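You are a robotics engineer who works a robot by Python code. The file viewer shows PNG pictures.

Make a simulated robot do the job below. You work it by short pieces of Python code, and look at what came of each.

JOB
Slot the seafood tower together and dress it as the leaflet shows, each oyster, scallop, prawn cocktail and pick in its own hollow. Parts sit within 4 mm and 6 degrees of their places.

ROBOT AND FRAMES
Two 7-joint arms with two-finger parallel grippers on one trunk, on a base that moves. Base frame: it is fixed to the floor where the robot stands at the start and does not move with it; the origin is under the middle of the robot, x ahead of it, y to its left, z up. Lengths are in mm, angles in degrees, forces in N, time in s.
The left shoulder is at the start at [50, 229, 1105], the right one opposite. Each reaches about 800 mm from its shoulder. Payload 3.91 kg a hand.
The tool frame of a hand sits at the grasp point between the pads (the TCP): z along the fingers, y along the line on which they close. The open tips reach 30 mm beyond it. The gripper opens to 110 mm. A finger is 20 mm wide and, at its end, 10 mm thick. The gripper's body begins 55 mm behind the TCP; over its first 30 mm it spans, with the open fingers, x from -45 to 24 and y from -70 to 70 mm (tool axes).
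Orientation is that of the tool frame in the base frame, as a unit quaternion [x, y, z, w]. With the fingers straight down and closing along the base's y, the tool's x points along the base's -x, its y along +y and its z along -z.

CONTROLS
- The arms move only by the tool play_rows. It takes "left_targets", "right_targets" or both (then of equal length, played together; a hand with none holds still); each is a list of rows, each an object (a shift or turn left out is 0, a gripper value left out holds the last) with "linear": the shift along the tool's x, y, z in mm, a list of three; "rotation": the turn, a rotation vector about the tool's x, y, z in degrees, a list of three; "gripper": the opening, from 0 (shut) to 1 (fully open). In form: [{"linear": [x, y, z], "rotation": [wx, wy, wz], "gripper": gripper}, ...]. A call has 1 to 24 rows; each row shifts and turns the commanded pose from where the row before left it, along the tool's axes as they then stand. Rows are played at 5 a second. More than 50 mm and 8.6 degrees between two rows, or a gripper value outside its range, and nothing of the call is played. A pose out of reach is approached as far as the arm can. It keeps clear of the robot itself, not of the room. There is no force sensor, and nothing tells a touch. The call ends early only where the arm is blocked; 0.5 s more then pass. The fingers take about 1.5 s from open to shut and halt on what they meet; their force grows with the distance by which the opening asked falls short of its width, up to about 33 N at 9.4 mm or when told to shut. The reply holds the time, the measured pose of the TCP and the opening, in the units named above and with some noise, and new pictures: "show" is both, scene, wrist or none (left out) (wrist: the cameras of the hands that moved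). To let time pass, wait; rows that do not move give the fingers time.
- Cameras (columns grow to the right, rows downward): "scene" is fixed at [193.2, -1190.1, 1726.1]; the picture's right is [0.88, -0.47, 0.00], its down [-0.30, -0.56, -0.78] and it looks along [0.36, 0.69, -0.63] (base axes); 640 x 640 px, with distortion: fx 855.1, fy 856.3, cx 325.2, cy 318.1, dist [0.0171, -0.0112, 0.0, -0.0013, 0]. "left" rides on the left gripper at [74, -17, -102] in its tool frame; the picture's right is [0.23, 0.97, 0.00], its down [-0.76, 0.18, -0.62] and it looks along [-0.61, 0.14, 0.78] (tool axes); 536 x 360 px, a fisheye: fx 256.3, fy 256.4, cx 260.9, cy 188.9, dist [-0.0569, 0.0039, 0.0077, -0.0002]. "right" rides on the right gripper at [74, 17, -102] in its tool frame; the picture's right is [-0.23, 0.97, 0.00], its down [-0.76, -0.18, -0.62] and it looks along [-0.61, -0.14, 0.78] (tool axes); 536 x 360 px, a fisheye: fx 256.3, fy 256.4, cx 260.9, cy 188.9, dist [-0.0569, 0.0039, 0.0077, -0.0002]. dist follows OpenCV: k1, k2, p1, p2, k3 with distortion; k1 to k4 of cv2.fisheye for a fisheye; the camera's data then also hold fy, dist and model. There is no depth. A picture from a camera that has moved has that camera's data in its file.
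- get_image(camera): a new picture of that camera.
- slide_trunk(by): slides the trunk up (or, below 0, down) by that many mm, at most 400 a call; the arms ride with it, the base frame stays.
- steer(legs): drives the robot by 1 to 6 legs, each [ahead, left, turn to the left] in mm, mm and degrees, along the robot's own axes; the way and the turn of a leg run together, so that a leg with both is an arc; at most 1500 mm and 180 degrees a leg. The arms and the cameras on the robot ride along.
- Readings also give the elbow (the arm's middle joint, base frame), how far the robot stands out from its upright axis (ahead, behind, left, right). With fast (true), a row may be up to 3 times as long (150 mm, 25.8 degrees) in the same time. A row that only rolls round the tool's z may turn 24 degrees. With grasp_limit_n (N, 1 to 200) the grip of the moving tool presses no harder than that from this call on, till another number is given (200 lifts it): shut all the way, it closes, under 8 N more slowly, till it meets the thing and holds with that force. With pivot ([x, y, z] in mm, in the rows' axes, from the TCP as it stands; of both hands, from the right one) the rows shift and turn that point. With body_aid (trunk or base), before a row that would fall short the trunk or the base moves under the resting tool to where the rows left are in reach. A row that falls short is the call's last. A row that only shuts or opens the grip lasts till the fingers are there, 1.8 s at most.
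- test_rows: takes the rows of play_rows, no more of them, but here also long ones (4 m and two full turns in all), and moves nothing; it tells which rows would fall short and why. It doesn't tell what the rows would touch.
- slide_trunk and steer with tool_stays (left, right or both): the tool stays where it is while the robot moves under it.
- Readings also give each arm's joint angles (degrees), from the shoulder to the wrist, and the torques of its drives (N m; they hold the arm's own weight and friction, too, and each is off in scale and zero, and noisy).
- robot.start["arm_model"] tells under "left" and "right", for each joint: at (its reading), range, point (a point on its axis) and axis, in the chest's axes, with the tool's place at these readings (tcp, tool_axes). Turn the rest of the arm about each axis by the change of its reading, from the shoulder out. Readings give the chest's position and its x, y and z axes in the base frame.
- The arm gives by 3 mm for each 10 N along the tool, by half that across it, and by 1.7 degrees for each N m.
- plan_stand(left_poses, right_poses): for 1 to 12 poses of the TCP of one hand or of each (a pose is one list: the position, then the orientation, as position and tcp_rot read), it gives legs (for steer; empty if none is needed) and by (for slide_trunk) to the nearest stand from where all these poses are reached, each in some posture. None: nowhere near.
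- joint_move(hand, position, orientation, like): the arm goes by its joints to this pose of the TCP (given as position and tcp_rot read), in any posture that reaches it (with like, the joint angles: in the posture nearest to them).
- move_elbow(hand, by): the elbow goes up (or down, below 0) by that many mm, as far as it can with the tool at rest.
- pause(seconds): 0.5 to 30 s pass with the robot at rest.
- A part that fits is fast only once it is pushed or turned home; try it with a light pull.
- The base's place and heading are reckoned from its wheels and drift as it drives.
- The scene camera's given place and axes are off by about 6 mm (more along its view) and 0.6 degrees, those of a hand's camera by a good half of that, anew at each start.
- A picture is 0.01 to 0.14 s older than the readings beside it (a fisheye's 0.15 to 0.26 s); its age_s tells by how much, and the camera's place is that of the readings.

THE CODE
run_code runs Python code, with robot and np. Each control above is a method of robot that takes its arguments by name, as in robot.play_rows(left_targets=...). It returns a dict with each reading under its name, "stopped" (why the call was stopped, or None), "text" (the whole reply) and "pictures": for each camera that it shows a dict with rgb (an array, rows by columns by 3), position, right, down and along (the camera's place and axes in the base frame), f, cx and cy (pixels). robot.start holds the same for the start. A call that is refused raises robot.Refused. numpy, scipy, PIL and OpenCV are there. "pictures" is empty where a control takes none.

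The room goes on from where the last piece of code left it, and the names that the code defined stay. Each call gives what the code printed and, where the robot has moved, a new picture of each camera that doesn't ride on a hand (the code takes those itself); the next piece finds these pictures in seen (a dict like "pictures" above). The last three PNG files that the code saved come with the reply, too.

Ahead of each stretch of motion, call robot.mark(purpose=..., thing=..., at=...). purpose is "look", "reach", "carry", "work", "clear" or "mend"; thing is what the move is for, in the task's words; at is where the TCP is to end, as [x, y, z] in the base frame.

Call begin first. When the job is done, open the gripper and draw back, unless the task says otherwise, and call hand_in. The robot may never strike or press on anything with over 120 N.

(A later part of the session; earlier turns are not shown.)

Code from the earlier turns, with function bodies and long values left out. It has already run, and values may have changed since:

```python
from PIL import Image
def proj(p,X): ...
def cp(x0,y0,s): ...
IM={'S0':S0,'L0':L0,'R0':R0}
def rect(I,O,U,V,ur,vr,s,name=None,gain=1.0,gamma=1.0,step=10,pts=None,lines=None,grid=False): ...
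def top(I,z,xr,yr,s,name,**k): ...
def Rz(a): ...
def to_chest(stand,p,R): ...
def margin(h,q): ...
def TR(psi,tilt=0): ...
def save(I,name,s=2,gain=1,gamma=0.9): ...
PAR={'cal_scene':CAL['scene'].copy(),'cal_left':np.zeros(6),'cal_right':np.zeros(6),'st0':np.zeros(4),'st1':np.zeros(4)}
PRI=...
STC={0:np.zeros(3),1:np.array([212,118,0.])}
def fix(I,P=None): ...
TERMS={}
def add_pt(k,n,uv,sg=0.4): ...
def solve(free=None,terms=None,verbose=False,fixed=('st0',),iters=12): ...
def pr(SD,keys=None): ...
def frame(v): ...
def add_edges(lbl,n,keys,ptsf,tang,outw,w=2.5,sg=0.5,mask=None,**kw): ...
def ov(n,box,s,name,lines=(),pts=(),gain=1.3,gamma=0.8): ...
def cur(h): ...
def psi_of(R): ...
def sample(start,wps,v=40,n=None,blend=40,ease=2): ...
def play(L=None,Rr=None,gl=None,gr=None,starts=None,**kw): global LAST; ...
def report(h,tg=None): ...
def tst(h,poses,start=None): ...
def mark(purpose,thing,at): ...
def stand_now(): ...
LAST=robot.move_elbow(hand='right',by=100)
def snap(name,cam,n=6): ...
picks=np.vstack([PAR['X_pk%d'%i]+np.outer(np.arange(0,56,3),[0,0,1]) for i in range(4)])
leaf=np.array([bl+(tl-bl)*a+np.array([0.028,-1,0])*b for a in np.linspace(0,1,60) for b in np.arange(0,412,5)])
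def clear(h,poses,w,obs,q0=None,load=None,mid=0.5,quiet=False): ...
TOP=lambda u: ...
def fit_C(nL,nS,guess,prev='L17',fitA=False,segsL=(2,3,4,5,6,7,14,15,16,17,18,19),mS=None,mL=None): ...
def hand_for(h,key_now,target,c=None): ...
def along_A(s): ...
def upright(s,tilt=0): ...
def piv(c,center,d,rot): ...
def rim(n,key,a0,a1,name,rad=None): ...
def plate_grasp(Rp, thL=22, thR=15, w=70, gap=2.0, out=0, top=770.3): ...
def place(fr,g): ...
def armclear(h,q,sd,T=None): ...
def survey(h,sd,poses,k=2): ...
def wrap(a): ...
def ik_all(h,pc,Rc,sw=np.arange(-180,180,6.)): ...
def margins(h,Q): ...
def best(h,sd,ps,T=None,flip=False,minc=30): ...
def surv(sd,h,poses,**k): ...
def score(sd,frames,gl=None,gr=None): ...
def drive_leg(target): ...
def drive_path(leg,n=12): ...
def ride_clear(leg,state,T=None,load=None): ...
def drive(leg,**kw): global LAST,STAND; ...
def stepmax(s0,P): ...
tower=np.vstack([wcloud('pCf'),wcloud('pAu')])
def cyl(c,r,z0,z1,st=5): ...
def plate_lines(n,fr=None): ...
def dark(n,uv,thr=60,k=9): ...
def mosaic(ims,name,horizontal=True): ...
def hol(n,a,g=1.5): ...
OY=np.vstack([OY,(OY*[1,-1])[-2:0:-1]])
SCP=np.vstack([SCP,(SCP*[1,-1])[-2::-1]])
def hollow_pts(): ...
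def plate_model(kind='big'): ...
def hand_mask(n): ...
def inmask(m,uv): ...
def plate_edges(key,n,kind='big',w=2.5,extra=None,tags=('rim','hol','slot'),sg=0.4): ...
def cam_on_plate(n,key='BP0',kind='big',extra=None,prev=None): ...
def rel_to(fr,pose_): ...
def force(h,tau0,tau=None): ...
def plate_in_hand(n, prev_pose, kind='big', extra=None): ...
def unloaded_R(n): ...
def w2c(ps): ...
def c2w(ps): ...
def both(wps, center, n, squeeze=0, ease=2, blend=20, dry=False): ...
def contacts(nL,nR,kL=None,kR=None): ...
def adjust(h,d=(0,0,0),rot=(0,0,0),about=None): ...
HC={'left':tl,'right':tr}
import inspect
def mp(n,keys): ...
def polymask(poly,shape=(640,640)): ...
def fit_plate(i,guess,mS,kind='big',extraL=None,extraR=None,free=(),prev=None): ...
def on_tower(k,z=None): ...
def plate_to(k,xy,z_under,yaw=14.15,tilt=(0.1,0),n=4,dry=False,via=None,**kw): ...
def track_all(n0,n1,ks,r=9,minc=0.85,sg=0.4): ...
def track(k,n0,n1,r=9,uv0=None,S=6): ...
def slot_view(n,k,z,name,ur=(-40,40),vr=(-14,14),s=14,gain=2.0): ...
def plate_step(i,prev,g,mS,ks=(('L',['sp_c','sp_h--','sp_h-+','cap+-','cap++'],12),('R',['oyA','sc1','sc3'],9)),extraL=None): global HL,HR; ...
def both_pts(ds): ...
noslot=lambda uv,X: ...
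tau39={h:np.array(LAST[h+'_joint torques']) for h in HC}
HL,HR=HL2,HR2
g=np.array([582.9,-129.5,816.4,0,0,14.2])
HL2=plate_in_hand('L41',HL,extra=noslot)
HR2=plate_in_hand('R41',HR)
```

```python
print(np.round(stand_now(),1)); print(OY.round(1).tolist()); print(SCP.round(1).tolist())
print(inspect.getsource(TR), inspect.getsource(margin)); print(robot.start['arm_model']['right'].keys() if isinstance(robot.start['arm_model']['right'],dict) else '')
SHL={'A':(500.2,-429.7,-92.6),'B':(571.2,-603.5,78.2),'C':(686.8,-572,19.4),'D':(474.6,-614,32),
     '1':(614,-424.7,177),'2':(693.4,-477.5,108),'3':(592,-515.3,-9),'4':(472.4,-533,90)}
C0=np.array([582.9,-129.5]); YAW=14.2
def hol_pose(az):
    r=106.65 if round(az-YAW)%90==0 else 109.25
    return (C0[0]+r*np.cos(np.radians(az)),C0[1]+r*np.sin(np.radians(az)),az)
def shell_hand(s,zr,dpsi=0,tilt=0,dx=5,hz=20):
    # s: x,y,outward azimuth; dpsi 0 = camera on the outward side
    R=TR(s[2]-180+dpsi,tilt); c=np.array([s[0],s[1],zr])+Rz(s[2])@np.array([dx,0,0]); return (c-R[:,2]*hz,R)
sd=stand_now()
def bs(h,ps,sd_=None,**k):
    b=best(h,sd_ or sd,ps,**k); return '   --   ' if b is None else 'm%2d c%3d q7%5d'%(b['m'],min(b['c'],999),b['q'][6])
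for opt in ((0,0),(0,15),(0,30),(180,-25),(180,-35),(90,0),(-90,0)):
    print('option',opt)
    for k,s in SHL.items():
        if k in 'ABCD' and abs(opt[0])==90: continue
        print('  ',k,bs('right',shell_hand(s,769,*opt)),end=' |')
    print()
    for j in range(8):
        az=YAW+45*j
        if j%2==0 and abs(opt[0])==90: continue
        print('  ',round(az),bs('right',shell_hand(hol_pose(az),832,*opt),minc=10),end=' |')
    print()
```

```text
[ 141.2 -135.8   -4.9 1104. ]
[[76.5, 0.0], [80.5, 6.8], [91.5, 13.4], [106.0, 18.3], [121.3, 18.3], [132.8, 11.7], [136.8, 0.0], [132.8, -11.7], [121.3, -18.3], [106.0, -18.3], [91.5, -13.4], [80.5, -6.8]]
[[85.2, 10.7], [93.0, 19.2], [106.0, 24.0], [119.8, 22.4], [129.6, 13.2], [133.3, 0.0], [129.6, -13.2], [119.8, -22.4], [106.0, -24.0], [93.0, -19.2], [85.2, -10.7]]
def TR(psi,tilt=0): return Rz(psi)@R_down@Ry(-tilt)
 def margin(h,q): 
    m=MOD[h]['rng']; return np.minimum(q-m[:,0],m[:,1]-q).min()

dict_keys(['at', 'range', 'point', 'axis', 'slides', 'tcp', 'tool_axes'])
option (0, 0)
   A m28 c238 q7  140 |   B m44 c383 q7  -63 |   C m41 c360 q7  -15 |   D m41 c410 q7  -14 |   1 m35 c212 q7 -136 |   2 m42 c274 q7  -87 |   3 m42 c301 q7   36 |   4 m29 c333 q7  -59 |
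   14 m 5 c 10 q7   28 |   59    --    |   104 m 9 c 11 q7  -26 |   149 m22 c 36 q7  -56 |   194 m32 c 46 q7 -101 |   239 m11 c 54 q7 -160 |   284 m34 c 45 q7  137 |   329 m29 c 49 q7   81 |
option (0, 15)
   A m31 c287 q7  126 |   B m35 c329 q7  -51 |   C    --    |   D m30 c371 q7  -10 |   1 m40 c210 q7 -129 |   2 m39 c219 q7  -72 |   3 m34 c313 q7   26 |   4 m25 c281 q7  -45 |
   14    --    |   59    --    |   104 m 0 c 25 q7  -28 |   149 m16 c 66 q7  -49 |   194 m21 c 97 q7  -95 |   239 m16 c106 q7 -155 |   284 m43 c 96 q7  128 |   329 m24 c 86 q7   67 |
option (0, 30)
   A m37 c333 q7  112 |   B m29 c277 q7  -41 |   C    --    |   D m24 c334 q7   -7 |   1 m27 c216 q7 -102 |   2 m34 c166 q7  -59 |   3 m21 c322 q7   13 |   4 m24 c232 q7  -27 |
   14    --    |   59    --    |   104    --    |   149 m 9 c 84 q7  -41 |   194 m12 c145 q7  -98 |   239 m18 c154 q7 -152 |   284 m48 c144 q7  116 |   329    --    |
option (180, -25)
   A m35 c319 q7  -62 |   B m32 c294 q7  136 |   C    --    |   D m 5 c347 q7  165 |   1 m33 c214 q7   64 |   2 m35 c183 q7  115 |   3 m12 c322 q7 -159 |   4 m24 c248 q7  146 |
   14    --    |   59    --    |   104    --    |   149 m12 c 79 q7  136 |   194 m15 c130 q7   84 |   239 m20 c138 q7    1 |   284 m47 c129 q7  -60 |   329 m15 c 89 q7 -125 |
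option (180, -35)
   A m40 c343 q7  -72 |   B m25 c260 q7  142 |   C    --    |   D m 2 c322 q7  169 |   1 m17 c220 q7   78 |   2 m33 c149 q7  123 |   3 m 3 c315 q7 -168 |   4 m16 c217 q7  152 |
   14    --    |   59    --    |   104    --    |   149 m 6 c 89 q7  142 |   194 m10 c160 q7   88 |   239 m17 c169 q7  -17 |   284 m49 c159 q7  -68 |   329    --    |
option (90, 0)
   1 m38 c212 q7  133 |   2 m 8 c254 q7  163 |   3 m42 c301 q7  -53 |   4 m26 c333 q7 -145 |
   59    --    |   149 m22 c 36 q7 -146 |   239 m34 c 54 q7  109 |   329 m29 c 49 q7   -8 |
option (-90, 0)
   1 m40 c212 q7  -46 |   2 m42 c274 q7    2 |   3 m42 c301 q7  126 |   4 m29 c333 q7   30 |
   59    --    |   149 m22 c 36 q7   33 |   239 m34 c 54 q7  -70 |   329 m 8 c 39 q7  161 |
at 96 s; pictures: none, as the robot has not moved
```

```python
import time
def sp_hand(c,az,th=40,ztip=-3.5):
    # left hand pinching the small plate in two opposite hollows; az: where the fingers point; c: plate top centre
    R=TR(az-180,-th); return (np.array(c,float)+[0,0,ztip]-R@np.array([-10,0,30]),R)
print(sp_hand((850,197,770),42.5))
def gen_hand(s,zr,dpsi,tilt,hz=20): return shell_hand(s,zr,dpsi,tilt,dx=0,hz=hz)
def mc(h,sd_,ps,minc=20):
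    b=best(h,sd_,ps,minc=minc); return -1 if b is None else int(b['m'])
t0=time.time()
for x in (190,225):
  for y in (-140,-200,-260):
    for hd in (-10,0,12):
        sd_=(x,y,hd,1104)
        o=[max(mc('right',sd_,shell_hand(hol_pose(YAW+90*j),832,0,t)) for t in (0,10)) for j in range(4)]
        s59=max((mc('right',sd_,gen_hand(hol_pose(59.2),832,dp,t)),dp,t) for dp,t in ((0,0),(0,15),(90,0),(-90,0),(-90,20),(90,-20),(90,20),(-90,-20),(-45,15),(-45,25)))
        sp=[mc('left',sd_,sp_hand((850,197,770),42.5)),mc('left',sd_,sp_hand((583,-130,1045),-30.8)),mc('left',sd_,sp_hand((583,-130,921),-30.8))]
        ck=min(max(mc('right',sd_,(np.array([a,b_,815.]),TR(p_,0))) for p_ in (-45,-90,0)) for a,b_ in ((757,-500),(770,-565),(752,-660)))
        l59=mc('left',sd_,shell_hand(hol_pose(59.2),832,90,0)); l1=max(mc('left',sd_,shell_hand(SHL['1'],769,d_,0)) for d_ in (0,90,-90))
        print(sd_,'oy',o,'sc59',s59,'small',sp,'ck',ck,'left59/sc1',l59,l1)
print(time.time()-t0)
```

```text
(array([841.4, 189.1, 795.9]), array([[ 0.6,  0.7,  0.5],
       [ 0.5, -0.7,  0.4],
       [ 0.6,  0. , -0.8]]))
(190, -140, -10, 1104) oy [5, -1, 27, 35] sc59 (-1, 90, 20) small [30, 6, 1] ck -1 left59/sc1 34 -1
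(190, -140, 0, 1104) oy [26, 8, 20, 29] sc59 (13, 90, -20) small [34, 14, 9] ck 30 left59/sc1 29 -1
(190, -140, 12, 1104) oy [38, 20, 10, 23] sc59 (37, 90, -20) small [32, 23, 19] ck 40 left59/sc1 21 -1
(190, -200, -10, 1104) oy [-1, -1, 21, 32] sc59 (-1, 90, 20) small [30, 1, -1] ck 22 left59/sc1 27 1
(190, -200, 0, 1104) oy [14, -1, 29, 24] sc59 (-1, 90, 20) small [35, 8, 3] ck 39 left59/sc1 23 -1
(190, -200, 12, 1104) oy [33, 11, 20, 19] sc59 (26, 90, -20) small [37, 18, 13] ck 40 left59/sc1 16 -1
(190, -260, -10, 1104) oy [-1, -1, 10, 26] sc59 (-1, 90, 20) small [32, -1, -1] ck 38 left59/sc1 18 13
(190, -260, 0, 1104) oy [-1, -1, 19, 22] sc59 (-1, 90, 20) small [37, 6, 0] ck 40 left59/sc1 15 1
(190, -260, 12, 1104) oy [21, -1, 30, 16] sc59 (12, 90, -20) small [29, 15, 10] ck 41 left59/sc1 9 -1
(225, -140, -10, 1104) oy [14, 0, 21, 29] sc59 (-1, 90, 20) small [27, 1, -1] ck 28 left59/sc1 26 -1
(225, -140, 0, 1104) oy [28, 7, 14, 23] sc59 (22, 90, -20) small [31, 8, 3] ck 39 left59/sc1 35 -1
(225, -140, 12, 1104) oy [39, 19, 6, 18] sc59 (39, 90, -20) small [35, 17, 12] ck 40 left59/sc1 27 -1
(225, -200, -10, 1104) oy [2, -1, 20, 26] sc59 (-1, 90, 20) small [27, -1, -1] ck 39 left59/sc1 23 2
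(225, -200, 0, 1104) oy [17, -1, 24, 19] sc59 (10, 90, -20) small [30, 2, -1] ck 40 left59/sc1 28 -1
(225, -200, 12, 1104) oy [34, 10, 16, 14] sc59 (28, 90, -20) small [36, 11, 6] ck 41 left59/sc1 21 -1
(225, -260, -10, 1104) oy [-1, -1, 9, 22] sc59 (-1, 90, 20) small [28, -1, -1] ck 39 left59/sc1 22 15
(225, -260, 0, 1104) oy [4, -1, 17, 17] sc59 (-1, 90, 20) small [32, -1, -1] ck 41 left59/sc1 20 1
(225, -260, 12, 1104) oy [23, -1, 27, 10] sc59 (16, 90, -20) small [37, 8, 3] ck 40 left59/sc1 14 -1
1.744187831878662
at 96 s; pictures: none, as the robot has not moved
```

```python
print([ (k,np.round(STC[k],0),PAR['st%d'%k]) for k in STC])
for x in (150,170,190):
  for y in (-110,-140,-170):
    for hd in (10,15,20):
        sd_=(x,y,hd,1104)
        o=[max(mc('right',sd_,shell_hand(hol_pose(YAW+90*j),832,0,t)) for t in (0,10)) for j in range(4)]
        s59=[mc('right',sd_,gen_hand(hol_pose(59.2),832,dp,t)) for dp,t in ((0,0),(90,-20),(-90,20))]
        s149=[mc('right',sd_,gen_hand(hol_pose(149.2),832,dp,t)) for dp,t in ((0,0),(-90,0))]
        sp=[mc('left',sd_,sp_hand((850,197,770),42.5)),mc('left',sd_,sp_hand((583,-130,921),-30.8)),mc('left',sd_,sp_hand((583,-130,921),59.2))]
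        ck=min(max(mc('right',sd_,(np.array([a,b_,815.]),TR(p_,0))) for p_ in (-45,-90,0)) for a,b_ in ((757,-500),(770,-565),(752,-660)))
        tr=[mc('right',sd_,shell_hand(SHL[k],769)) for k in 'ABCD1234']
        pk=[max(mc(h,sd_,(np.array([770,y_,840.]),TR(p_,0))) for p_ in (-45,-90,0,45)) for h in ('left','right') for y_ in (-100,20)]
        print(sd_[:3],'oy',o,'59',s59,'149',s149,'small',sp,'ck',ck,'tray',tr,'pk',pk)
```

```text
[(0, array([0., 0., 0.]), array([0., 0., 0., 0.])), (1, array([212., 118.,   0.]), array([ 2.5,  1.9, -0.1, -0.2])), (2, array([148., 362.,   0.]), array([ 2.2,  5.8, -0.2,  0.5])), (3, array([ 139., -132.,    0.]), array([ 2.4, -4.9, -0.3,  0.3]))]
(150, -110, 10) oy [37, 24, 14, 33] 59 [12, 31, 31] 149 [28, 28] small [-1, 28, 1] ck -1 tray [-1, 49, 43, 36, 37, 43, 44, 22] pk [-1, -1, 31, -1]
(150, -110, 15) oy [38, 30, 10, 31] 59 [10, 40, 40] 149 [24, 24] small [-1, 32, -1] ck 15 tray [14, 46, 43, 32, 35, 44, 41, 20] pk [-1, -1, 37, -1]
(150, -110, 20) oy [38, 31, 6, 26] 59 [12, 41, 41] 149 [20, 20] small [-1, 27, -1] ck 26 tray [12, 39, 47, 26, -1, 44, 38, 19] pk [-1, -1, 38, 8]
(150, -140, 10) oy [37, 21, 18, 30] 59 [8, 26, 26] 149 [34, 34] small [-1, 25, 6] ck 23 tray [15, 45, 43, 31, 37, 44, 41, 18] pk [-1, -1, 24, -1]
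(150, -140, 15) oy [38, 25, 14, 28] 59 [11, 38, 38] 149 [29, 29] small [-1, 29, 2] ck 33 tray [12, 43, 43, 29, 33, 44, -1, 16] pk [-1, -1, 35, -1]
(150, -140, 20) oy [38, 27, 10, 27] 59 [14, 42, 42] 149 [25, 25] small [-1, 33, -1] ck 39 tray [9, 40, 43, 26, 30, 44, 35, 15] pk [-1, -1, 37, -1]
(150, -170, 10) oy [32, 14, 22, 27] 59 [-1, -1, -1] 149 [32, 32] small [-1, 22, 10] ck 36 tray [13, -1, 43, 26, 36, 44, 38, 15] pk [-1, -1, 14, -1]
(150, -170, 15) oy [37, 19, 18, 25] 59 [7, 33, 33] 149 [35, 35] small [-1, 26, 7] ck 39 tray [-1, 39, 43, 25, 32, 44, 35, 13] pk [-1, -1, 29, -1]
(150, -170, 20) oy [38, 25, 14, 23] 59 [10, 41, 41] 149 [30, 30] small [-1, 31, 2] ck 40 tray [7, 37, 44, 24, 28, 44, 32, 11] pk [-1, -1, 37, -1]
(170, -110, 10) oy [38, 24, 11, 30] 59 [12, 37, 37] 149 [25, 25] small [28, 24, 2] ck 24 tray [13, 46, 43, 33, 34, 44, 39, 19] pk [-1, 15, 34, -1]
(170, -110, 15) oy [38, 30, 7, 26] 59 [15, 41, 41] 149 [21, 21] small [-1, 28, -1] ck 33 tray [11, 43, 43, 29, 30, 44, 37, 17] pk [-1, -1, 37, -1]
(170, -110, 20) oy [39, 31, 3, 22] 59 [18, 41, 41] 149 [17, 17] small [-1, 28, -1] ck 39 tray [9, 36, 9, 24, 27, 44, 35, 17] pk [-1, -1, 38, 28]
(170, -140, 10) oy [38, 19, 15, 27] 59 [9, 33, 33] 149 [30, 30] small [31, 21, 7] ck 37 tray [11, 41, 43, 28, 32, 44, 36, 15] pk [-1, 20, 29, -1]
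(170, -140, 15) oy [38, 23, 11, 25] 59 [12, 40, 40] 149 [26, 26] small [-1, 25, 2] ck 40 tray [8, 39, 44, 27, 29, 44, 33, 13] pk [-1, -1, 37, -1]
(170, -140, 20) oy [38, 27, 7, 23] 59 [14, 41, 41] 149 [22, 22] small [-1, 29, -1] ck 40 tray [6, 37, 4, 24, -1, 44, 31, 12] pk [-1, -1, 38, 9]
(170, -170, 10) oy [34, 14, 19, 24] 59 [5, 27, 27] 149 [31, 31] small [31, 18, 11] ck 39 tray [10, 37, 44, 23, 31, 44, 34, 11] pk [-1, 24, 22, -1]
(170, -170, 15) oy [38, 20, 15, 23] 59 [13, 35, 35] 149 [32, 32] small [-1, 22, 7] ck 39 tray [1, 35, 44, 22, 27, 44, -1, 10] pk [-1, -1, 32, -1]
(170, -170, 20) oy [38, 24, 11, 21] 59 [16, 42, 42] 149 [28, 28] small [-1, 26, 3] ck 39 tray [4, 33, 14, 21, 24, 44, 28, 8] pk [-1, -1, 37, -1]
(190, -110, 10) oy [38, 24, 8, 26] 59 [17, 39, 39] 149 [22, 22] small [33, 21, 2] ck 38 tray [10, 42, 43, 30, 30, 44, -1, 16] pk [-1, 23, 37, -1]
(190, -110, 15) oy [39, 27, 4, 22] 59 [20, 41, 41] 149 [18, 18] small [23, 24, -1] ck 40 tray [7, 40, 44, 27, 26, 44, 33, 15] pk [-1, 10, 38, 21]
(190, -110, 20) oy [39, 31, 0, 18] 59 [23, 41, 41] 149 [14, 14] small [-1, 28, -1] ck 40 tray [6, 33, 52, 22, 23, -1, 31, 14] pk [-1, -1, 39, 32]
(190, -140, 10) oy [38, 18, 12, 24] 59 [14, 35, 35] 149 [28, 28] small [36, 17, 7] ck 40 tray [0, 38, 44, 25, 28, 44, 32, 12] pk [4, 27, 32, -1]
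(190, -140, 15) oy [38, 22, 8, 23] 59 [17, 41, 41] 149 [24, 24] small [26, 21, 3] ck 40 tray [5, 36, 44, 24, 24, 44, 29, 11] pk [-1, 15, 38, -1]
(190, -140, 20) oy [39, 28, 4, 19] 59 [19, 41, 41] 149 [20, 20] small [-1, 25, -1] ck 40 tray [3, 34, 52, 22, 21, 42, 27, 10] pk [-1, -1, 38, 25]
(190, -170, 10) oy [34, 14, 17, 21] 59 [10, 29, 29] 149 [29, 29] small [36, 14, 11] ck 39 tray [6, 33, 44, 20, 27, 43, 29, 8] pk [12, 31, 26, -1]
(190, -170, 15) oy [38, 19, 13, 20] 59 [13, 36, 36] 149 [29, 29] small [28, 18, 7] ck 40 tray [3, 31, 44, 19, 23, 44, 26, 7] pk [-1, 19, 35, -1]
(190, -170, 20) oy [38, 23, 9, 18] 59 [21, 41, 41] 149 [25, 25] small [-1, 22, 3] ck 40 tray [1, 30, 49, 19, 20, 40, 24, 6] pk [-1, -1, 38, 3]
at 96 s; pictures: none, as the robot has not moved
```

```python
NS=(180,-130,10,1104)
def pre_drive(ps,ns=NS): return c2w(to_chest(ns,*ps))
u=Rz(76.8)@np.array([1.,0,0])
cL=cur('left'); cR=cur('right')
hovB=shell_hand(SHL['B'],769); hovB=(hovB[0]+[0,0,95],hovB[1])
eR=pre_drive(hovB); eL=(np.array([619,181,950.]),cL[1])
wR=[(cR[0]-u*30,cR[1]),(cR[0]-u*110+[0,0,60],cR[1]),eR]; wL=[(cL[0]+u*30,cL[1]),eL]
n=15
def head(c,d,wps,n):
    # two slow rows straight out, then the flowing part
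    P=[(c[0]+d*4,c[1]),(c[0]+d*13,c[1])]; return P+sample(P[-1],wps,n=n-2,blend=30,ease=2)
PR_=head(cR,-u,wR,n); PL_=head(cL,u,wL,n)
print(stepmax(cR,PR_),stepmax(cL,PL_)); print(tst('right',PR_,cR)); print(tst('left',PL_,cL))
bigcloud=cyl((582.9,-129.5),148,805,816.4)
cks=np.vstack([cyl(c,21,750,812) for c in ((757,-500),(770,-563),(752,-657),(646,-651))])
OBS={'tower':tower,'picks':picks,'leaf':leaf,'cks':cks}
qsR,_=clear('right',PR_,110,OBS); qsL,_=clear('left',PL_,72,OBS)
leg=drive_leg(NS[:3]); print(leg,ride_clear(leg,{'left':(qsL[-1],72),'right':(qsR[-1],70)}))
print(eR[0],psi_of(eR[1]))
```

```text
(np.float64(40.7), np.float64(2.4)) (np.float64(18.9), np.float64(0.0))
every row is in reach
every row is in reach
right clearances {('cam', 'tower'): (50, 0)} lowest z 795 min joint margin 23 end q [  97.  102. -101.  107.  -93.   86.  -63.]
left clearances {('fing', 'tower'): (35, 0), ('body', 'tower'): (46, 0)} lowest z 798 min joint margin 7 end q [  79.   71.  -71.   93.  -73.   91. -165.]
[np.float64(39.1), np.float64(4.0), np.float64(14.9)] {'left': (220, 336, [560.0, 299.0, 950.0]), 'right': (334, 322, [572.0, -599.0, 884.0])}
[ 399.5 -689.6  884. ] [-116.7    0.     0. ]
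at 96 s; pictures: scene
```

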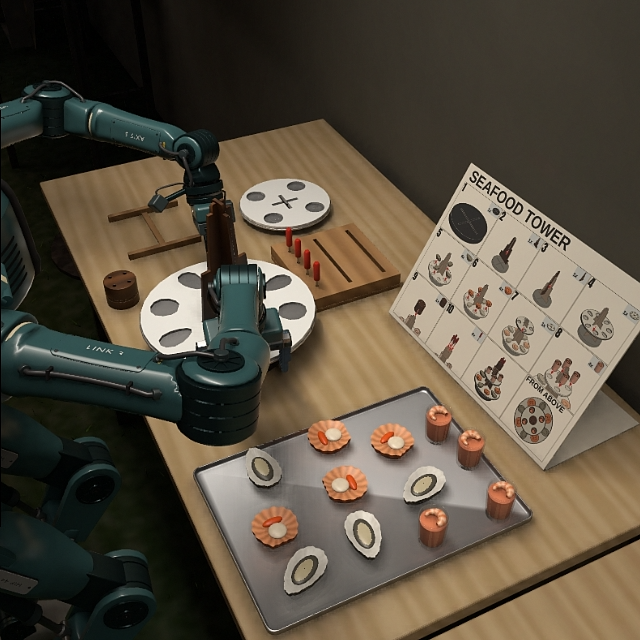

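```python
eL=(np.array([619,181,960.]),TR(5,0)); PL_=head(cL,u,[(cL[0]+u*30,cL[1]),(cL[0]+u*80+[0,0,40],cL[1]),eL],n)
qsL,_=clear('left',PL_,72,OBS); print(stepmax(cL,PL_))
mark('clear','big plate',eR[0])
r=play(L=PL_,Rr=PR_,gr=[None]*6+[0.6]*9,starts={'left':cL,'right':cR})
if not r['stopped']:
    snap('S42','scene',10)
    mark('reach','oyster',hovB[0])
    drive(leg)
    snap('S43','scene',10); snap('L43','left',10); snap('R43','right',10); report('left'); report('right',hovB)
    save(IM['L43'],'b.png',s=2); save(IM['R43'],'c.png',s=2)
    i1=ov('S42',(125,190,335,390),5,'a.png',lines=plate_lines('S42',frame(g)),gain=1,gamma=1)
```

```text
left clearances {('fing', 'tower'): (35, 0), ('body', 'tower'): (46, 0)} lowest z 798 min joint margin 15 end q [  86.   66.  -77.  100.  -90.  100. -136.]
(np.float64(19.8), np.float64(4.0))
left t=99.4 at [620.4 177.3 960.5] ypr [4.3, -0.01, -1.01] read-cam [-1.5 -2.2 -2.6] w=70.2 err [ 1.4 -3.7  0.5] [-1.01, -0.09, -0.7]
    q [85.5, 66.0, -75.5, 100.3, -89.1, 99.9, -136.6] tau [11.91, 1.46, 7.22, -0.38, -0.21, 0.0, 0.03] elbow [376.2, 354.2, 1092.2] chest z 1100.6
right t=99.4 at [ 401.7 -685.4  875. ] ypr [-116.39, 1.39, -0.05] read-cam [-0.8  0.8  1.6] w=65.9 err [ 2.2  4.2 -9. ] [1.27, -0.58, 0.34]
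    q [91.6, 101.8, -97.6, 107.2, -90.9, 83.8, -63.1] tau [2.75, -1.76, 4.15, 0.54, -0.02, 0.02, 0.12] elbow [94.1, -669.4, 1097.1] chest z 1100.6
None [179.2, -126.8, 9.6] [177.4, -126.9, 1099.9]
stand 4 [ 179.7 -131.5   10.  1099.6]
left t=100.7 at [561.2 294.5 960.1] ypr [19.26, 0.04, -1.03] read-cam [-0.1 -0.7 -0.6] w=70.2
    q [85.5, 66.0, -75.5, 100.3, -89.1, 99.8, -136.6] tau [11.74, 0.79, 6.82, -0.6, -0.21, 0.19, 0.02] elbow [281.2, 404.0, 1093.9] chest z 1099.9
right t=100.7 at [ 573.  -594.5  874.9] ypr [-101.48, 1.22, 0.0] read-cam [0.3 0.7 1.1] w=65.9 err [ 0.7  4.1 -9.1] [1.2, -0.25, 0.32]
    q [91.6, 101.7, -97.6, 107.1, -91.0, 83.8, -63.0] tau [3.23, -1.46, 4.17, 0.59, 0.19, -0.13, 0.08] elbow [275.5, -653.9, 1095.6] chest z 1099.9
at 101 s; pictures: scene, b.png, c.png, a.png
```

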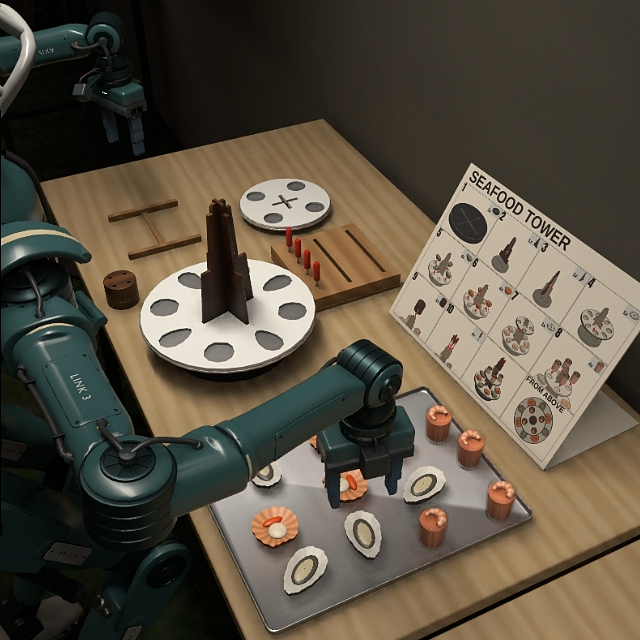

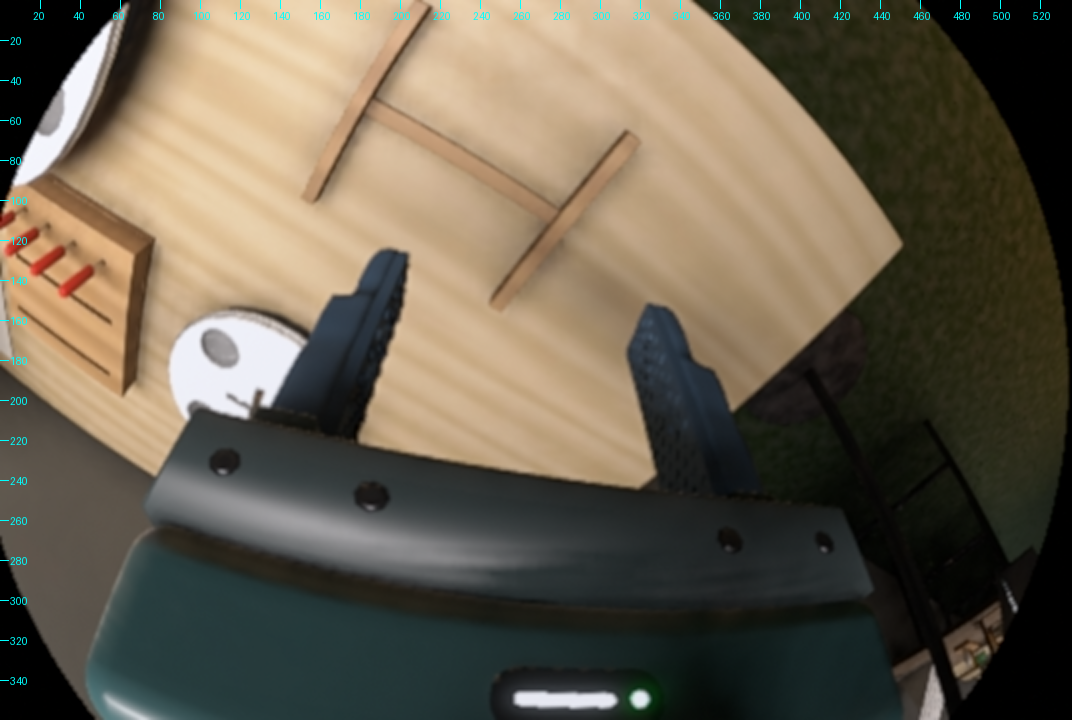

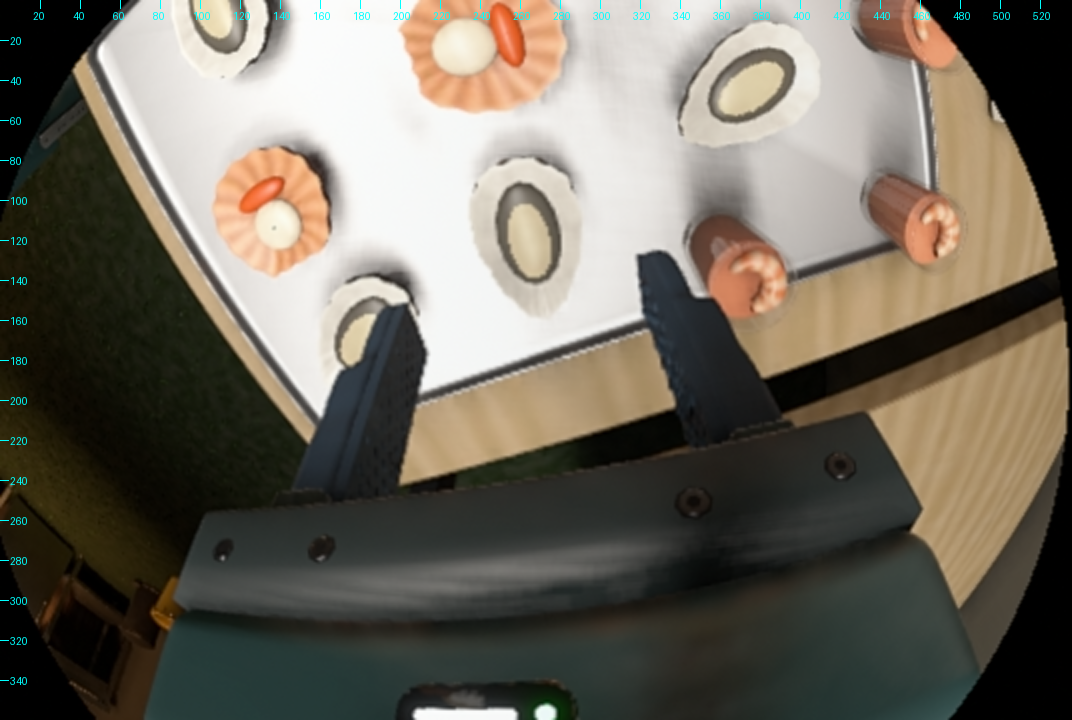

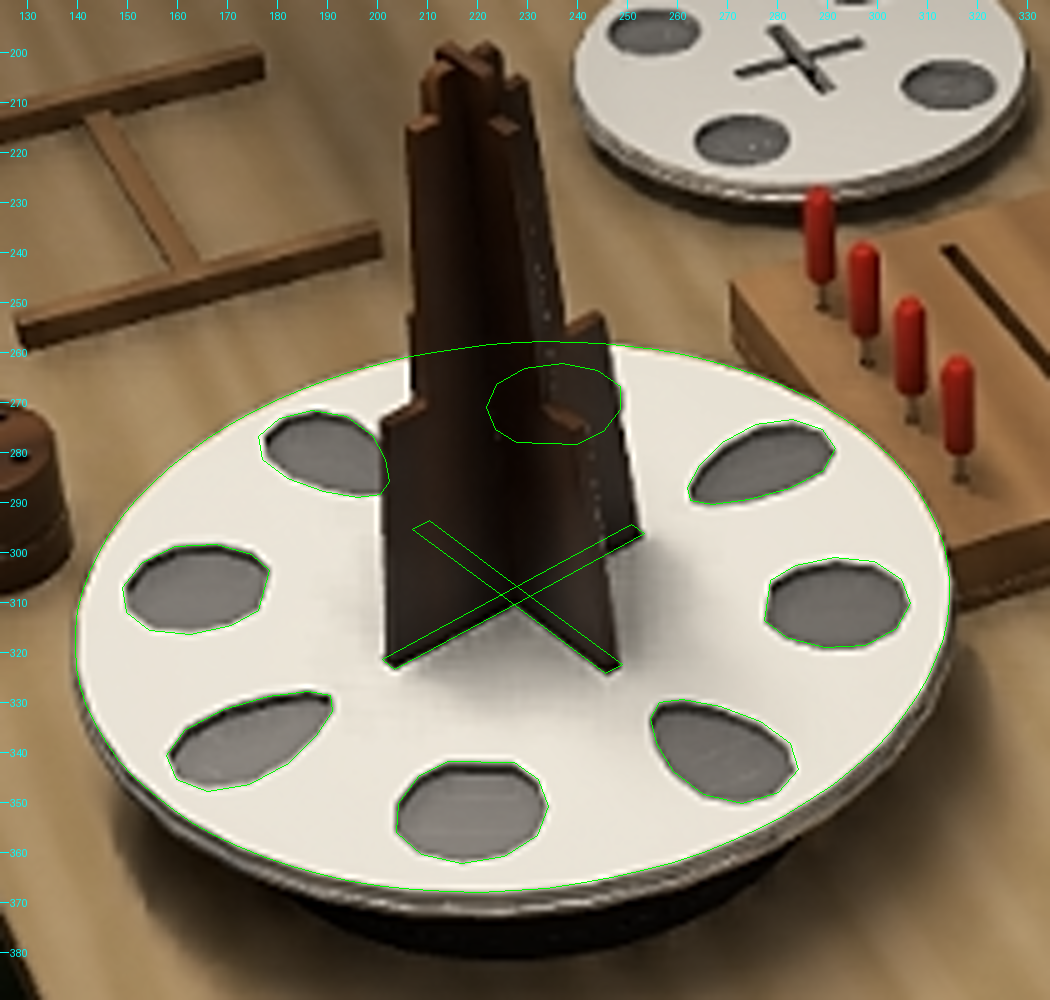

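```python
PAR['BP1']=g.copy(); PRI['BP1']=(g.copy(),np.array([1,1,1,.3,.3,1]))
mT=polymask([(203,190),(235,190),(252,250),(256,300),(250,328),(199,328),(198,270),(204,265)])
for rep in range(2):
    plate_edges('BP1','S42',w=1.5,extra=lambda uv,X:~inmask(mT,uv),tags=('rim','hol')); SD=solve(free=['BP1'])
pr(SD)
ks=['oyA','sc3','sc4','oyB','oyC']
print([(k,[l[2] for l in TERMS if l[0]=='pt' and l[1]==k]) for k in ks+['pk3','pk2','rack_t+','sp_h--']])
i1=ov('R43',(70,0,420,200),4,'a.png',pts=mp('R43',ks),gain=0.95,gamma=1.3)
i2=ov('L43',(0,80,170,220),6,'b.png',pts=mp('L43',['pk0','pk1','pk2','pk3','rack_t+','rack_b+','sp_h--','sp_c']),gain=1,gamma=1.1)
```

```text
BP1 [583.43, -128.39, 815.25, 0.07, 0.08, 13.73] +- [0.21, 0.54, 0.46, 0.06, 0.06, 0.08]
[('oyA', ['S0', 'L0', 'R0', 'R1', 'L26', 'R26', 'R35', 'R36', 'R37', 'R38']), ('sc3', ['S0', 'L0', 'R0', 'R1', 'L26', 'R26', 'R35', 'R36', 'R37', 'R38']), ('sc4', ['S0', 'L0', 'R26']), ('oyB', ['S0', 'L0', 'R1', 'R26']), ('oyC', ['S0', 'L0', 'R0', 'R1']), ('pk3', ['S0', 'L0', 'R1', 'L1', 'R4', 'R14', 'L17', 'L18', 'L19', 'L20', 'L21', 'L22', 'L26', 'L25']), ('pk2', ['S0', 'L0', 'R1', 'L1', 'R4', 'L17']), ('rack_t+', ['S0', 'L0', 'R1', 'L1', 'R4', 'L17', 'L18', 'L19', 'L20', 'L21', 'L22', 'L25']), ('sp_h--', ['L1', 'S0', 'L35', 'L36', 'L37', 'L38'])]
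at 101 s; pictures: a.png, b.png
```

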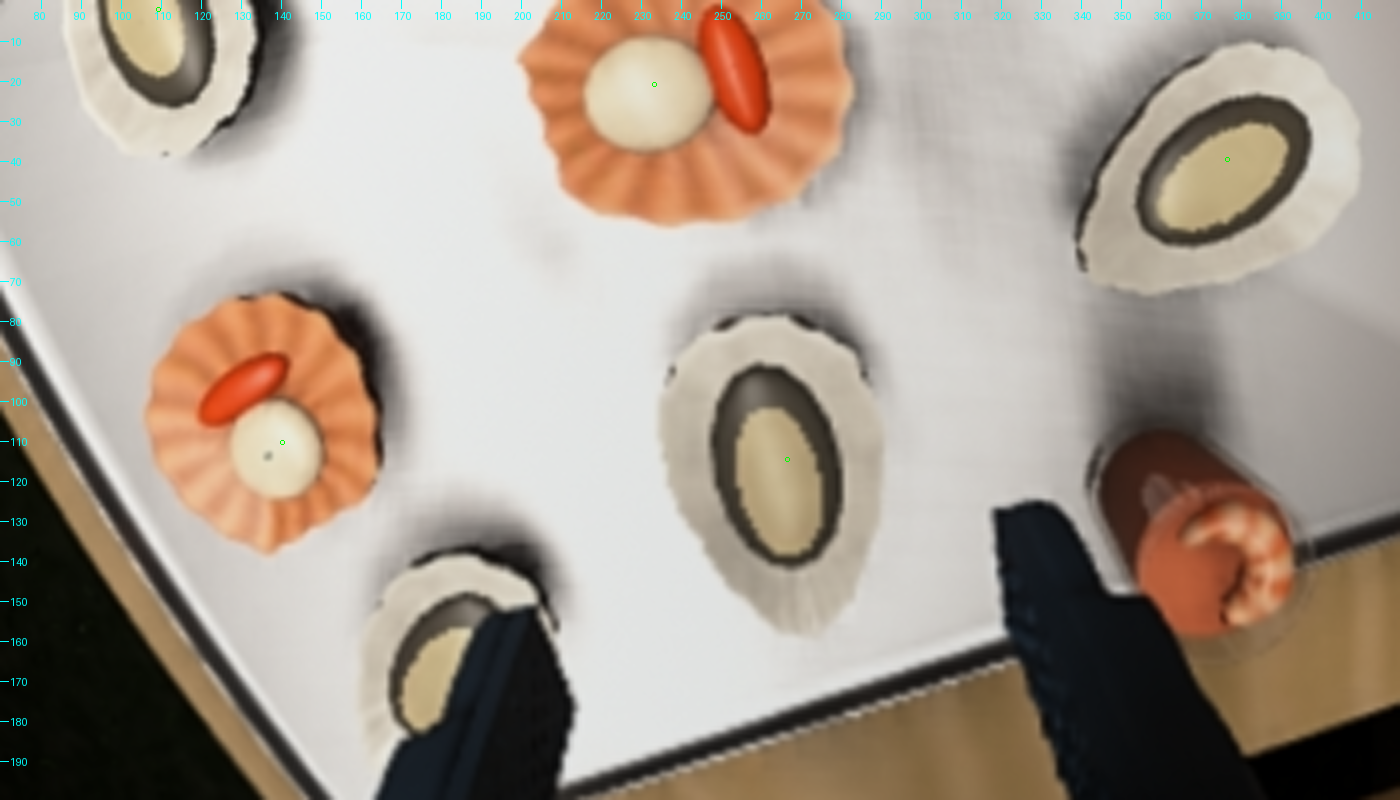

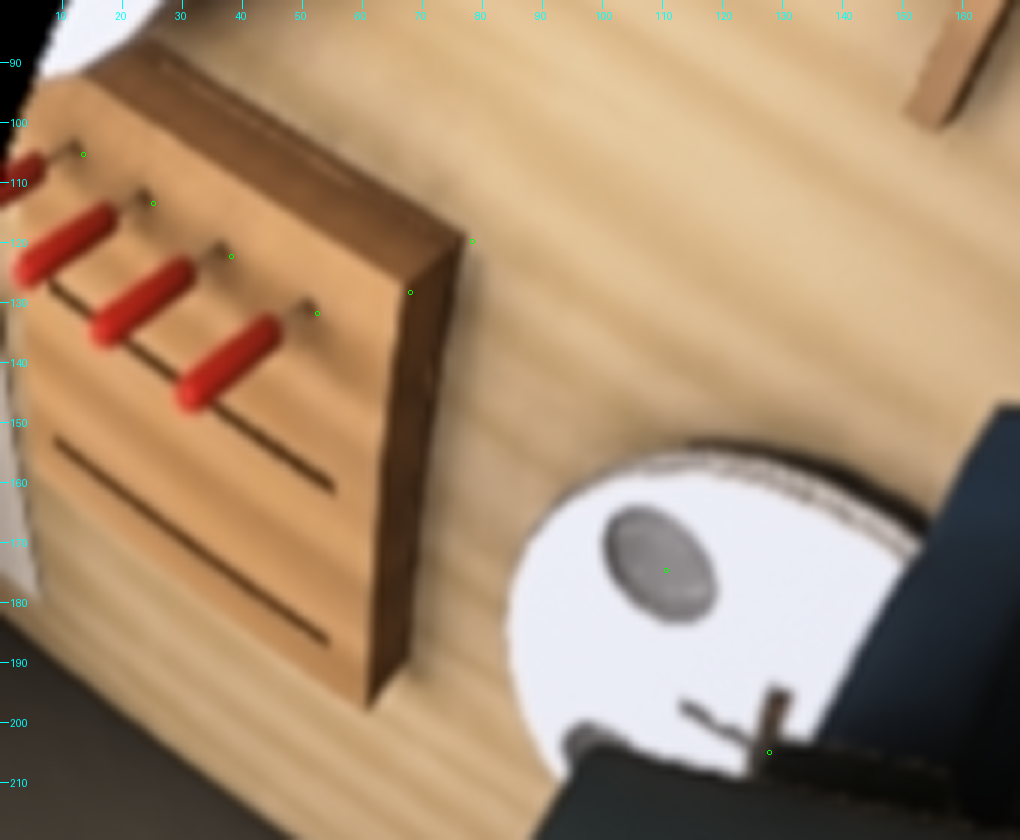

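```python
c_=cp(70,0,4)
for k,uv in (('sc3',(648,93)),('sc4',(276,448)),('oyB',(777,465)),('oyC',(1224,170))): add_pt(k,'R43',c_(*uv),0.5)
c_=cp(0,80,6)
for k,uv in (('pk1',(144,197)),('pk2',(223,250)),('pk3',(310,306)),('rack_t+',(403,286)),('rack_b+',(466,234)),('sp_h--',(660,565))): add_pt(k,'L43',c_(*uv),0.5)
SD=solve(free=['st4','dp_L43','dp_R43']+['X_'+k for k in ('sc3','sc4','oyB','oyC')],verbose=True); pr(SD); print(np.round(stand_now(),1))
OYR=(OY-[106.65,0])/0.763; SCR=(SCP-[109.25,0])/0.77
def shell_view(n,s,z,name='a.png',kind='oy',sc=6,gain=1.0,gamma=1.2,R_=None,lines=True):
    R=Rz(s[2]) if R_ is None else R_; o=OYR if kind=='oy' else SCR
    return rect(IM[n],(s[0],s[1],z),R[:,0],R[:,1],(-48,48),(-38,38),sc,name,gain=gain,gamma=gamma,step=10,lines=[np.vstack([o,o[:1]]),[(-45,0),(-35,0)],[(35,0),(45,0)]] if lines else None)
a=[shell_view('R43',SHL['B'],769),shell_view('R43',SHL['C'],769),shell_view('R43',SHL['4'],769,kind='sc')]
b_=[shell_view('S41',SHL['B'],769),shell_view('S41',SHL['C'],769),shell_view('S41',SHL['4'],769,kind='sc')]
def grid(rows,name):
    W_=Image.new('RGB',(max(sum(i.width for i in r) for r in rows),sum(r[0].height for r in rows))); y=0
    for r in rows:
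        x=0
        for i in r: W_.paste(i,(x,y)); x+=i.width
        y+=r[0].height
    W_.save(name)
grid([a,b_],'a.png')
```

```text
big ('pt', 'sc3', 'R38') [0.2 4.9]
st4 [3.57, -3.74, -0.4, 0.43] +- [0.96, 1.27, 0.46, 0.14]
dp_L43 [0.29, 0.27, -0.31, 0.05, 0.0, 0.04] +- [0.76, 0.69, 0.73, 0.09, 0.1, 0.09]
dp_R43 [-0.28, -0.26, 0.05, -0.01, 0.01, 0.03] +- [0.76, 0.69, 0.69, 0.1, 0.1, 0.1]
X_sc3 [583.97, -513.56, 768.06] +- [0.33, 0.43, 0.33]
X_sc4 [471.91, -540.94, 768.17] +- [0.63, 0.64, 0.34]
X_oyB [572.34, -599.93, 766.64] +- [0.55, 0.6, 0.39]
X_oyC [689.07, -570.14, 766.68] +- [0.66, 0.62, 0.4]
[ 181.  -130.6   10.1 1099.5]
at 101 s; pictures: a.png
```

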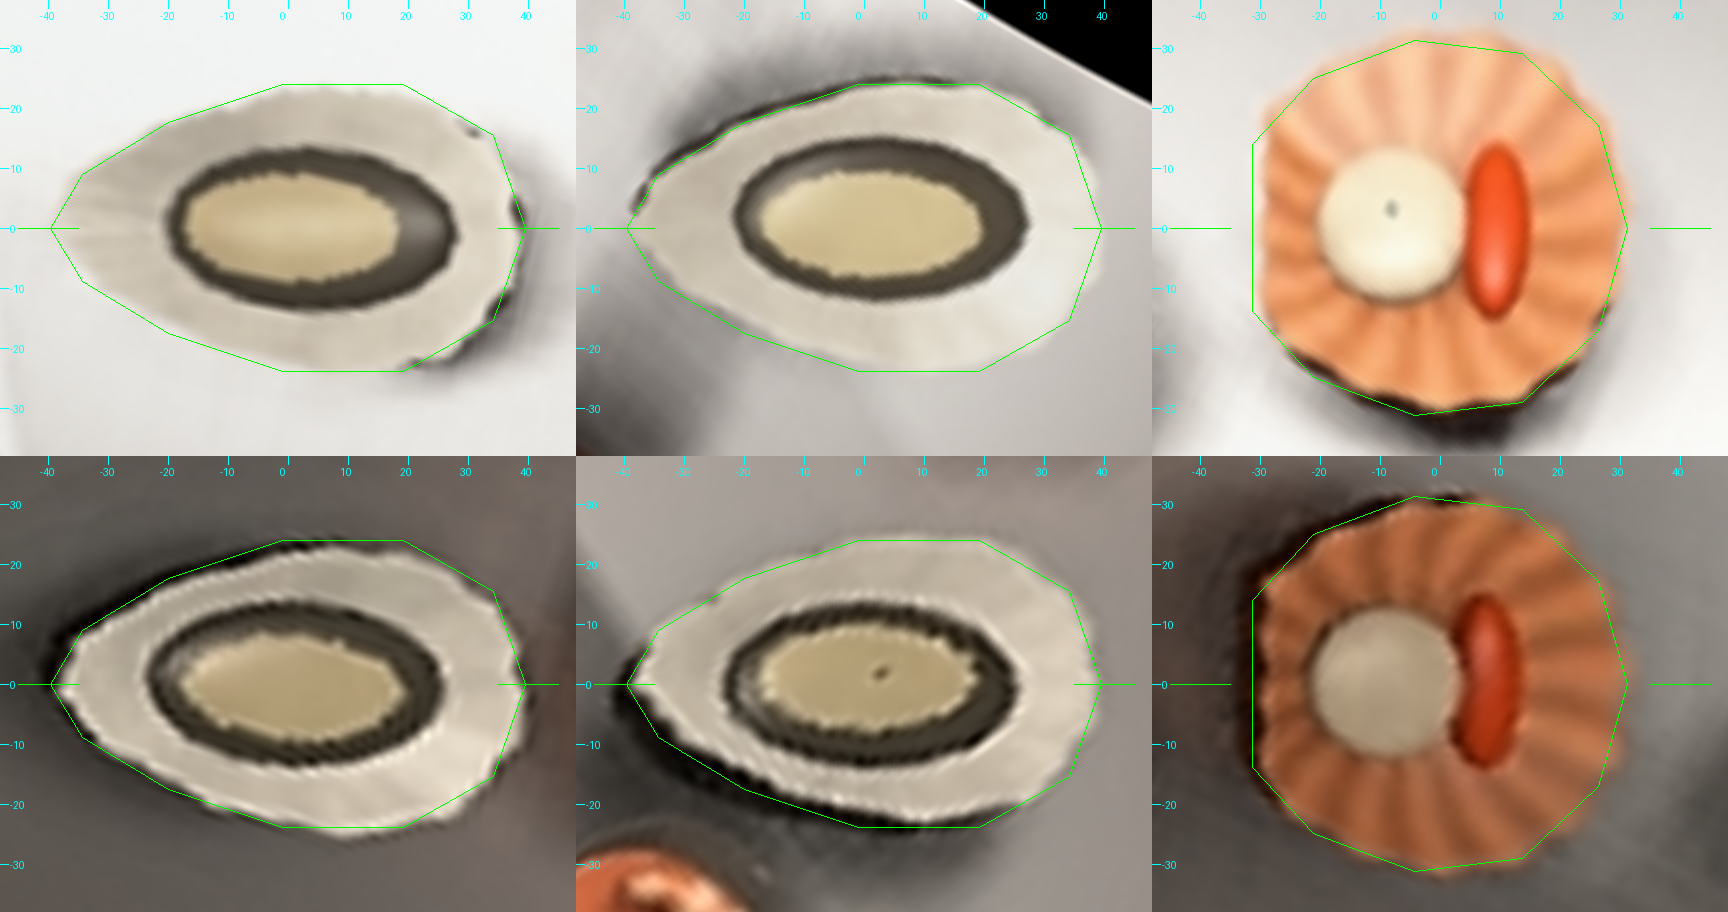

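```python
PAR['oydim']=np.array([0.7,18,9,0, 3,24.5,13.7,-2.3]); PRI['oydim']=(PAR['oydim'].copy(),np.array([.1,2,2,1, 2,2,2,1.5]))
PAR['scdim']=np.array([-8.3,12.5,12.5,-1, 8.6,5.5,14.7,-1.5]); PRI['scdim']=(PAR['scdim'].copy(),np.array([.1,2,2,1, 2,2,2,1.5]))
def shell_curves(kind,d,N=24):
    an=np.radians(np.arange(N)*360/N+3); out=[]
    for x0,a,b_,z in (d[:4],d[4:]):
        Pn=np.stack([x0+a*np.cos(an),b_*np.sin(an),0*an+z],1); T=np.stack([-a*np.sin(an),b_*np.cos(an),0*an],1); T/=np.linalg.norm(T,axis=1)[:,None]
        out.append((Pn,T,np.stack([T[:,1],-T[:,0],0*an],1)))
    return out
def rim_curve(kind):
    q=OYR if kind=='oy' else SCR; Pn=[];T=[];O=[]
    for i in range(len(q)):
        a,b_=q[i],q[(i+1)%len(q)]; t=(b_-a)/np.linalg.norm(b_-a); o=np.array([t[1],-t[0]]); o*=np.sign(o@a)
        for f in (0.2,0.5,0.8): Pn.append(np.r_[a+(b_-a)*f,0]); T.append(np.r_[t,0]); O.append(np.r_[o,0])
    return np.array(Pn),np.array(T),np.array(O)
def shell_edges(key,kind,n,w=2.5,extra=None,sg=0.5,rim=True):
    p,R=frame(PAR[key]); hm=hand_mask(n); dk=kind+'dim'; cnt=[]
    mk=lambda uv,X:~inmask(hm,uv)&(True if extra is None else extra(uv,X))
    for j,(Pn,T,O) in enumerate(shell_curves(kind,PAR[dk])):
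        def pts(P,j=j):
            p,R=frame(P[key]); return p+shell_curves(kind,P[dk])[j][0]@R.T
        pol={('oy',0):-1,('oy',1):1,('sc',0):-1,('sc',1):1}[(kind,j)]
        cnt.append(int(add_edges(key+str(j),n,[key,dk],pts,T@R.T,O@R.T,w=w,sg=sg,mask=mk,pol=pol,mode='max',thr=4)))
    if rim:
        Pn,T,O=rim_curve(kind)
        def pts2(P):
            p,R=frame(P[key]); return p+Pn@R.T
        cnt.append(int(add_edges(key+'r',n,[key],pts2,T@R.T,O@R.T,w=min(w,2),sg=sg*4,mask=mk,pol=0,mode='near',thr=6)))
    return cnt
KIND={k:('oy' if k in 'ABCD' else 'sc') for k in SHL}
for k,s in SHL.items():
    PAR['sh'+k]=np.array([s[0],s[1],769,0,0,s[2]]); PRI['sh'+k]=(PAR['sh'+k].copy(),np.array([5,5,0.5,0.01,0.01,5]))
VW={'A':['S41','R36'],'B':['S41','R43'],'C':['S41','R43'],'D':['S41','R43'],'1':['S41','R36'],'2':['S41'],'3':['S41','R43'],'4':['S41','R43']}
for rep in range(3):
    for k in SHL:
        for n in VW[k]: shell_edges('sh'+k,KIND[k],n,w=(2.5,2,1.5)[rep])
    SD=solve(free=['sh'+k for k in SHL]+(['oydim','scdim','dp_R43'] if rep else []),verbose=rep==2)
pr(SD)
def shell_lines(key,kind,n):
    p,R=frame(PAR[key]) if isinstance(key,str) else key; F=fix(IM[n]); o=OYR if kind=='oy' else SCR
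    L=[c[0] for c in shell_curves(kind,PAR[kind+'dim'])]+[np.c_[o,0*o[:,0]]]
    return [proj(F,p+np.vstack([q,q[:1]])@R.T) for q in L]
i1=ov('R43',(70,0,420,200),4,'a.png',lines=sum([shell_lines('sh'+k,KIND[k],'R43') for k in SHL],[]),gain=0.95,gamma=1.3)
i1=ov('S41',(235,400,470,610),5,'b.png',lines=sum([shell_lines('sh'+k,KIND[k],'S41') for k in SHL],[]),gain=1.1,gamma=0.9)
```

```text
shA [500.64, -430.05, 769.06, 0.0, -0.0, -91.42] +- [0.11, 0.19, 0.28, 0.01, 0.01, 0.66]
shB [571.56, -603.54, 769.08, 0.0, -0.0, 75.84] +- [0.12, 0.18, 0.28, 0.01, 0.01, 0.42]
shC [686.47, -571.1, 769.17, 0.0, -0.0, 18.05] +- [0.22, 0.18, 0.3, 0.01, 0.01, 0.44]
shD [474.16, -614.06, 769.04, -0.0, -0.0, 30.49] +- [0.19, 0.22, 0.33, 0.01, 0.01, 0.71]
sh1 [613.67, -423.97, 769.21, -0.0, -0.0, 172.17] +- [0.17, 0.16, 0.29, 0.01, 0.01, 0.8]
sh2 [693.59, -476.32, 769.01, -0.0, -0.0, 109.4] +- [0.35, 0.46, 0.5, 0.01, 0.01, 1.07]
sh3 [592.77, -515.47, 769.06, 0.0, 0.0, -9.06] +- [0.16, 0.18, 0.31, 0.01, 0.01, 0.5]
sh4 [472.36, -532.99, 769.32, 0.0, -0.0, 88.84] +- [0.15, 0.2, 0.3, 0.01, 0.01, 0.54]
oydim [0.65, 18.08, 8.79, 0.03, 2.92, 24.48, 13.75, -2.56] +- [0.09, 0.1, 0.07, 0.27, 0.15, 0.1, 0.07, 0.27]
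scdim [-8.33, 12.2, 12.02, -0.79, 8.76, 6.02, 15.01, -2.51] +- [0.09, 0.09, 0.09, 0.28, 0.13, 0.08, 0.12, 0.29]
dp_R43 [0.1, -0.57, -1.17, -0.06, 0.09, 0.08] +- [0.21, 0.23, 0.27, 0.09, 0.08, 0.06]
at 101 s; pictures: a.png, b.png
```

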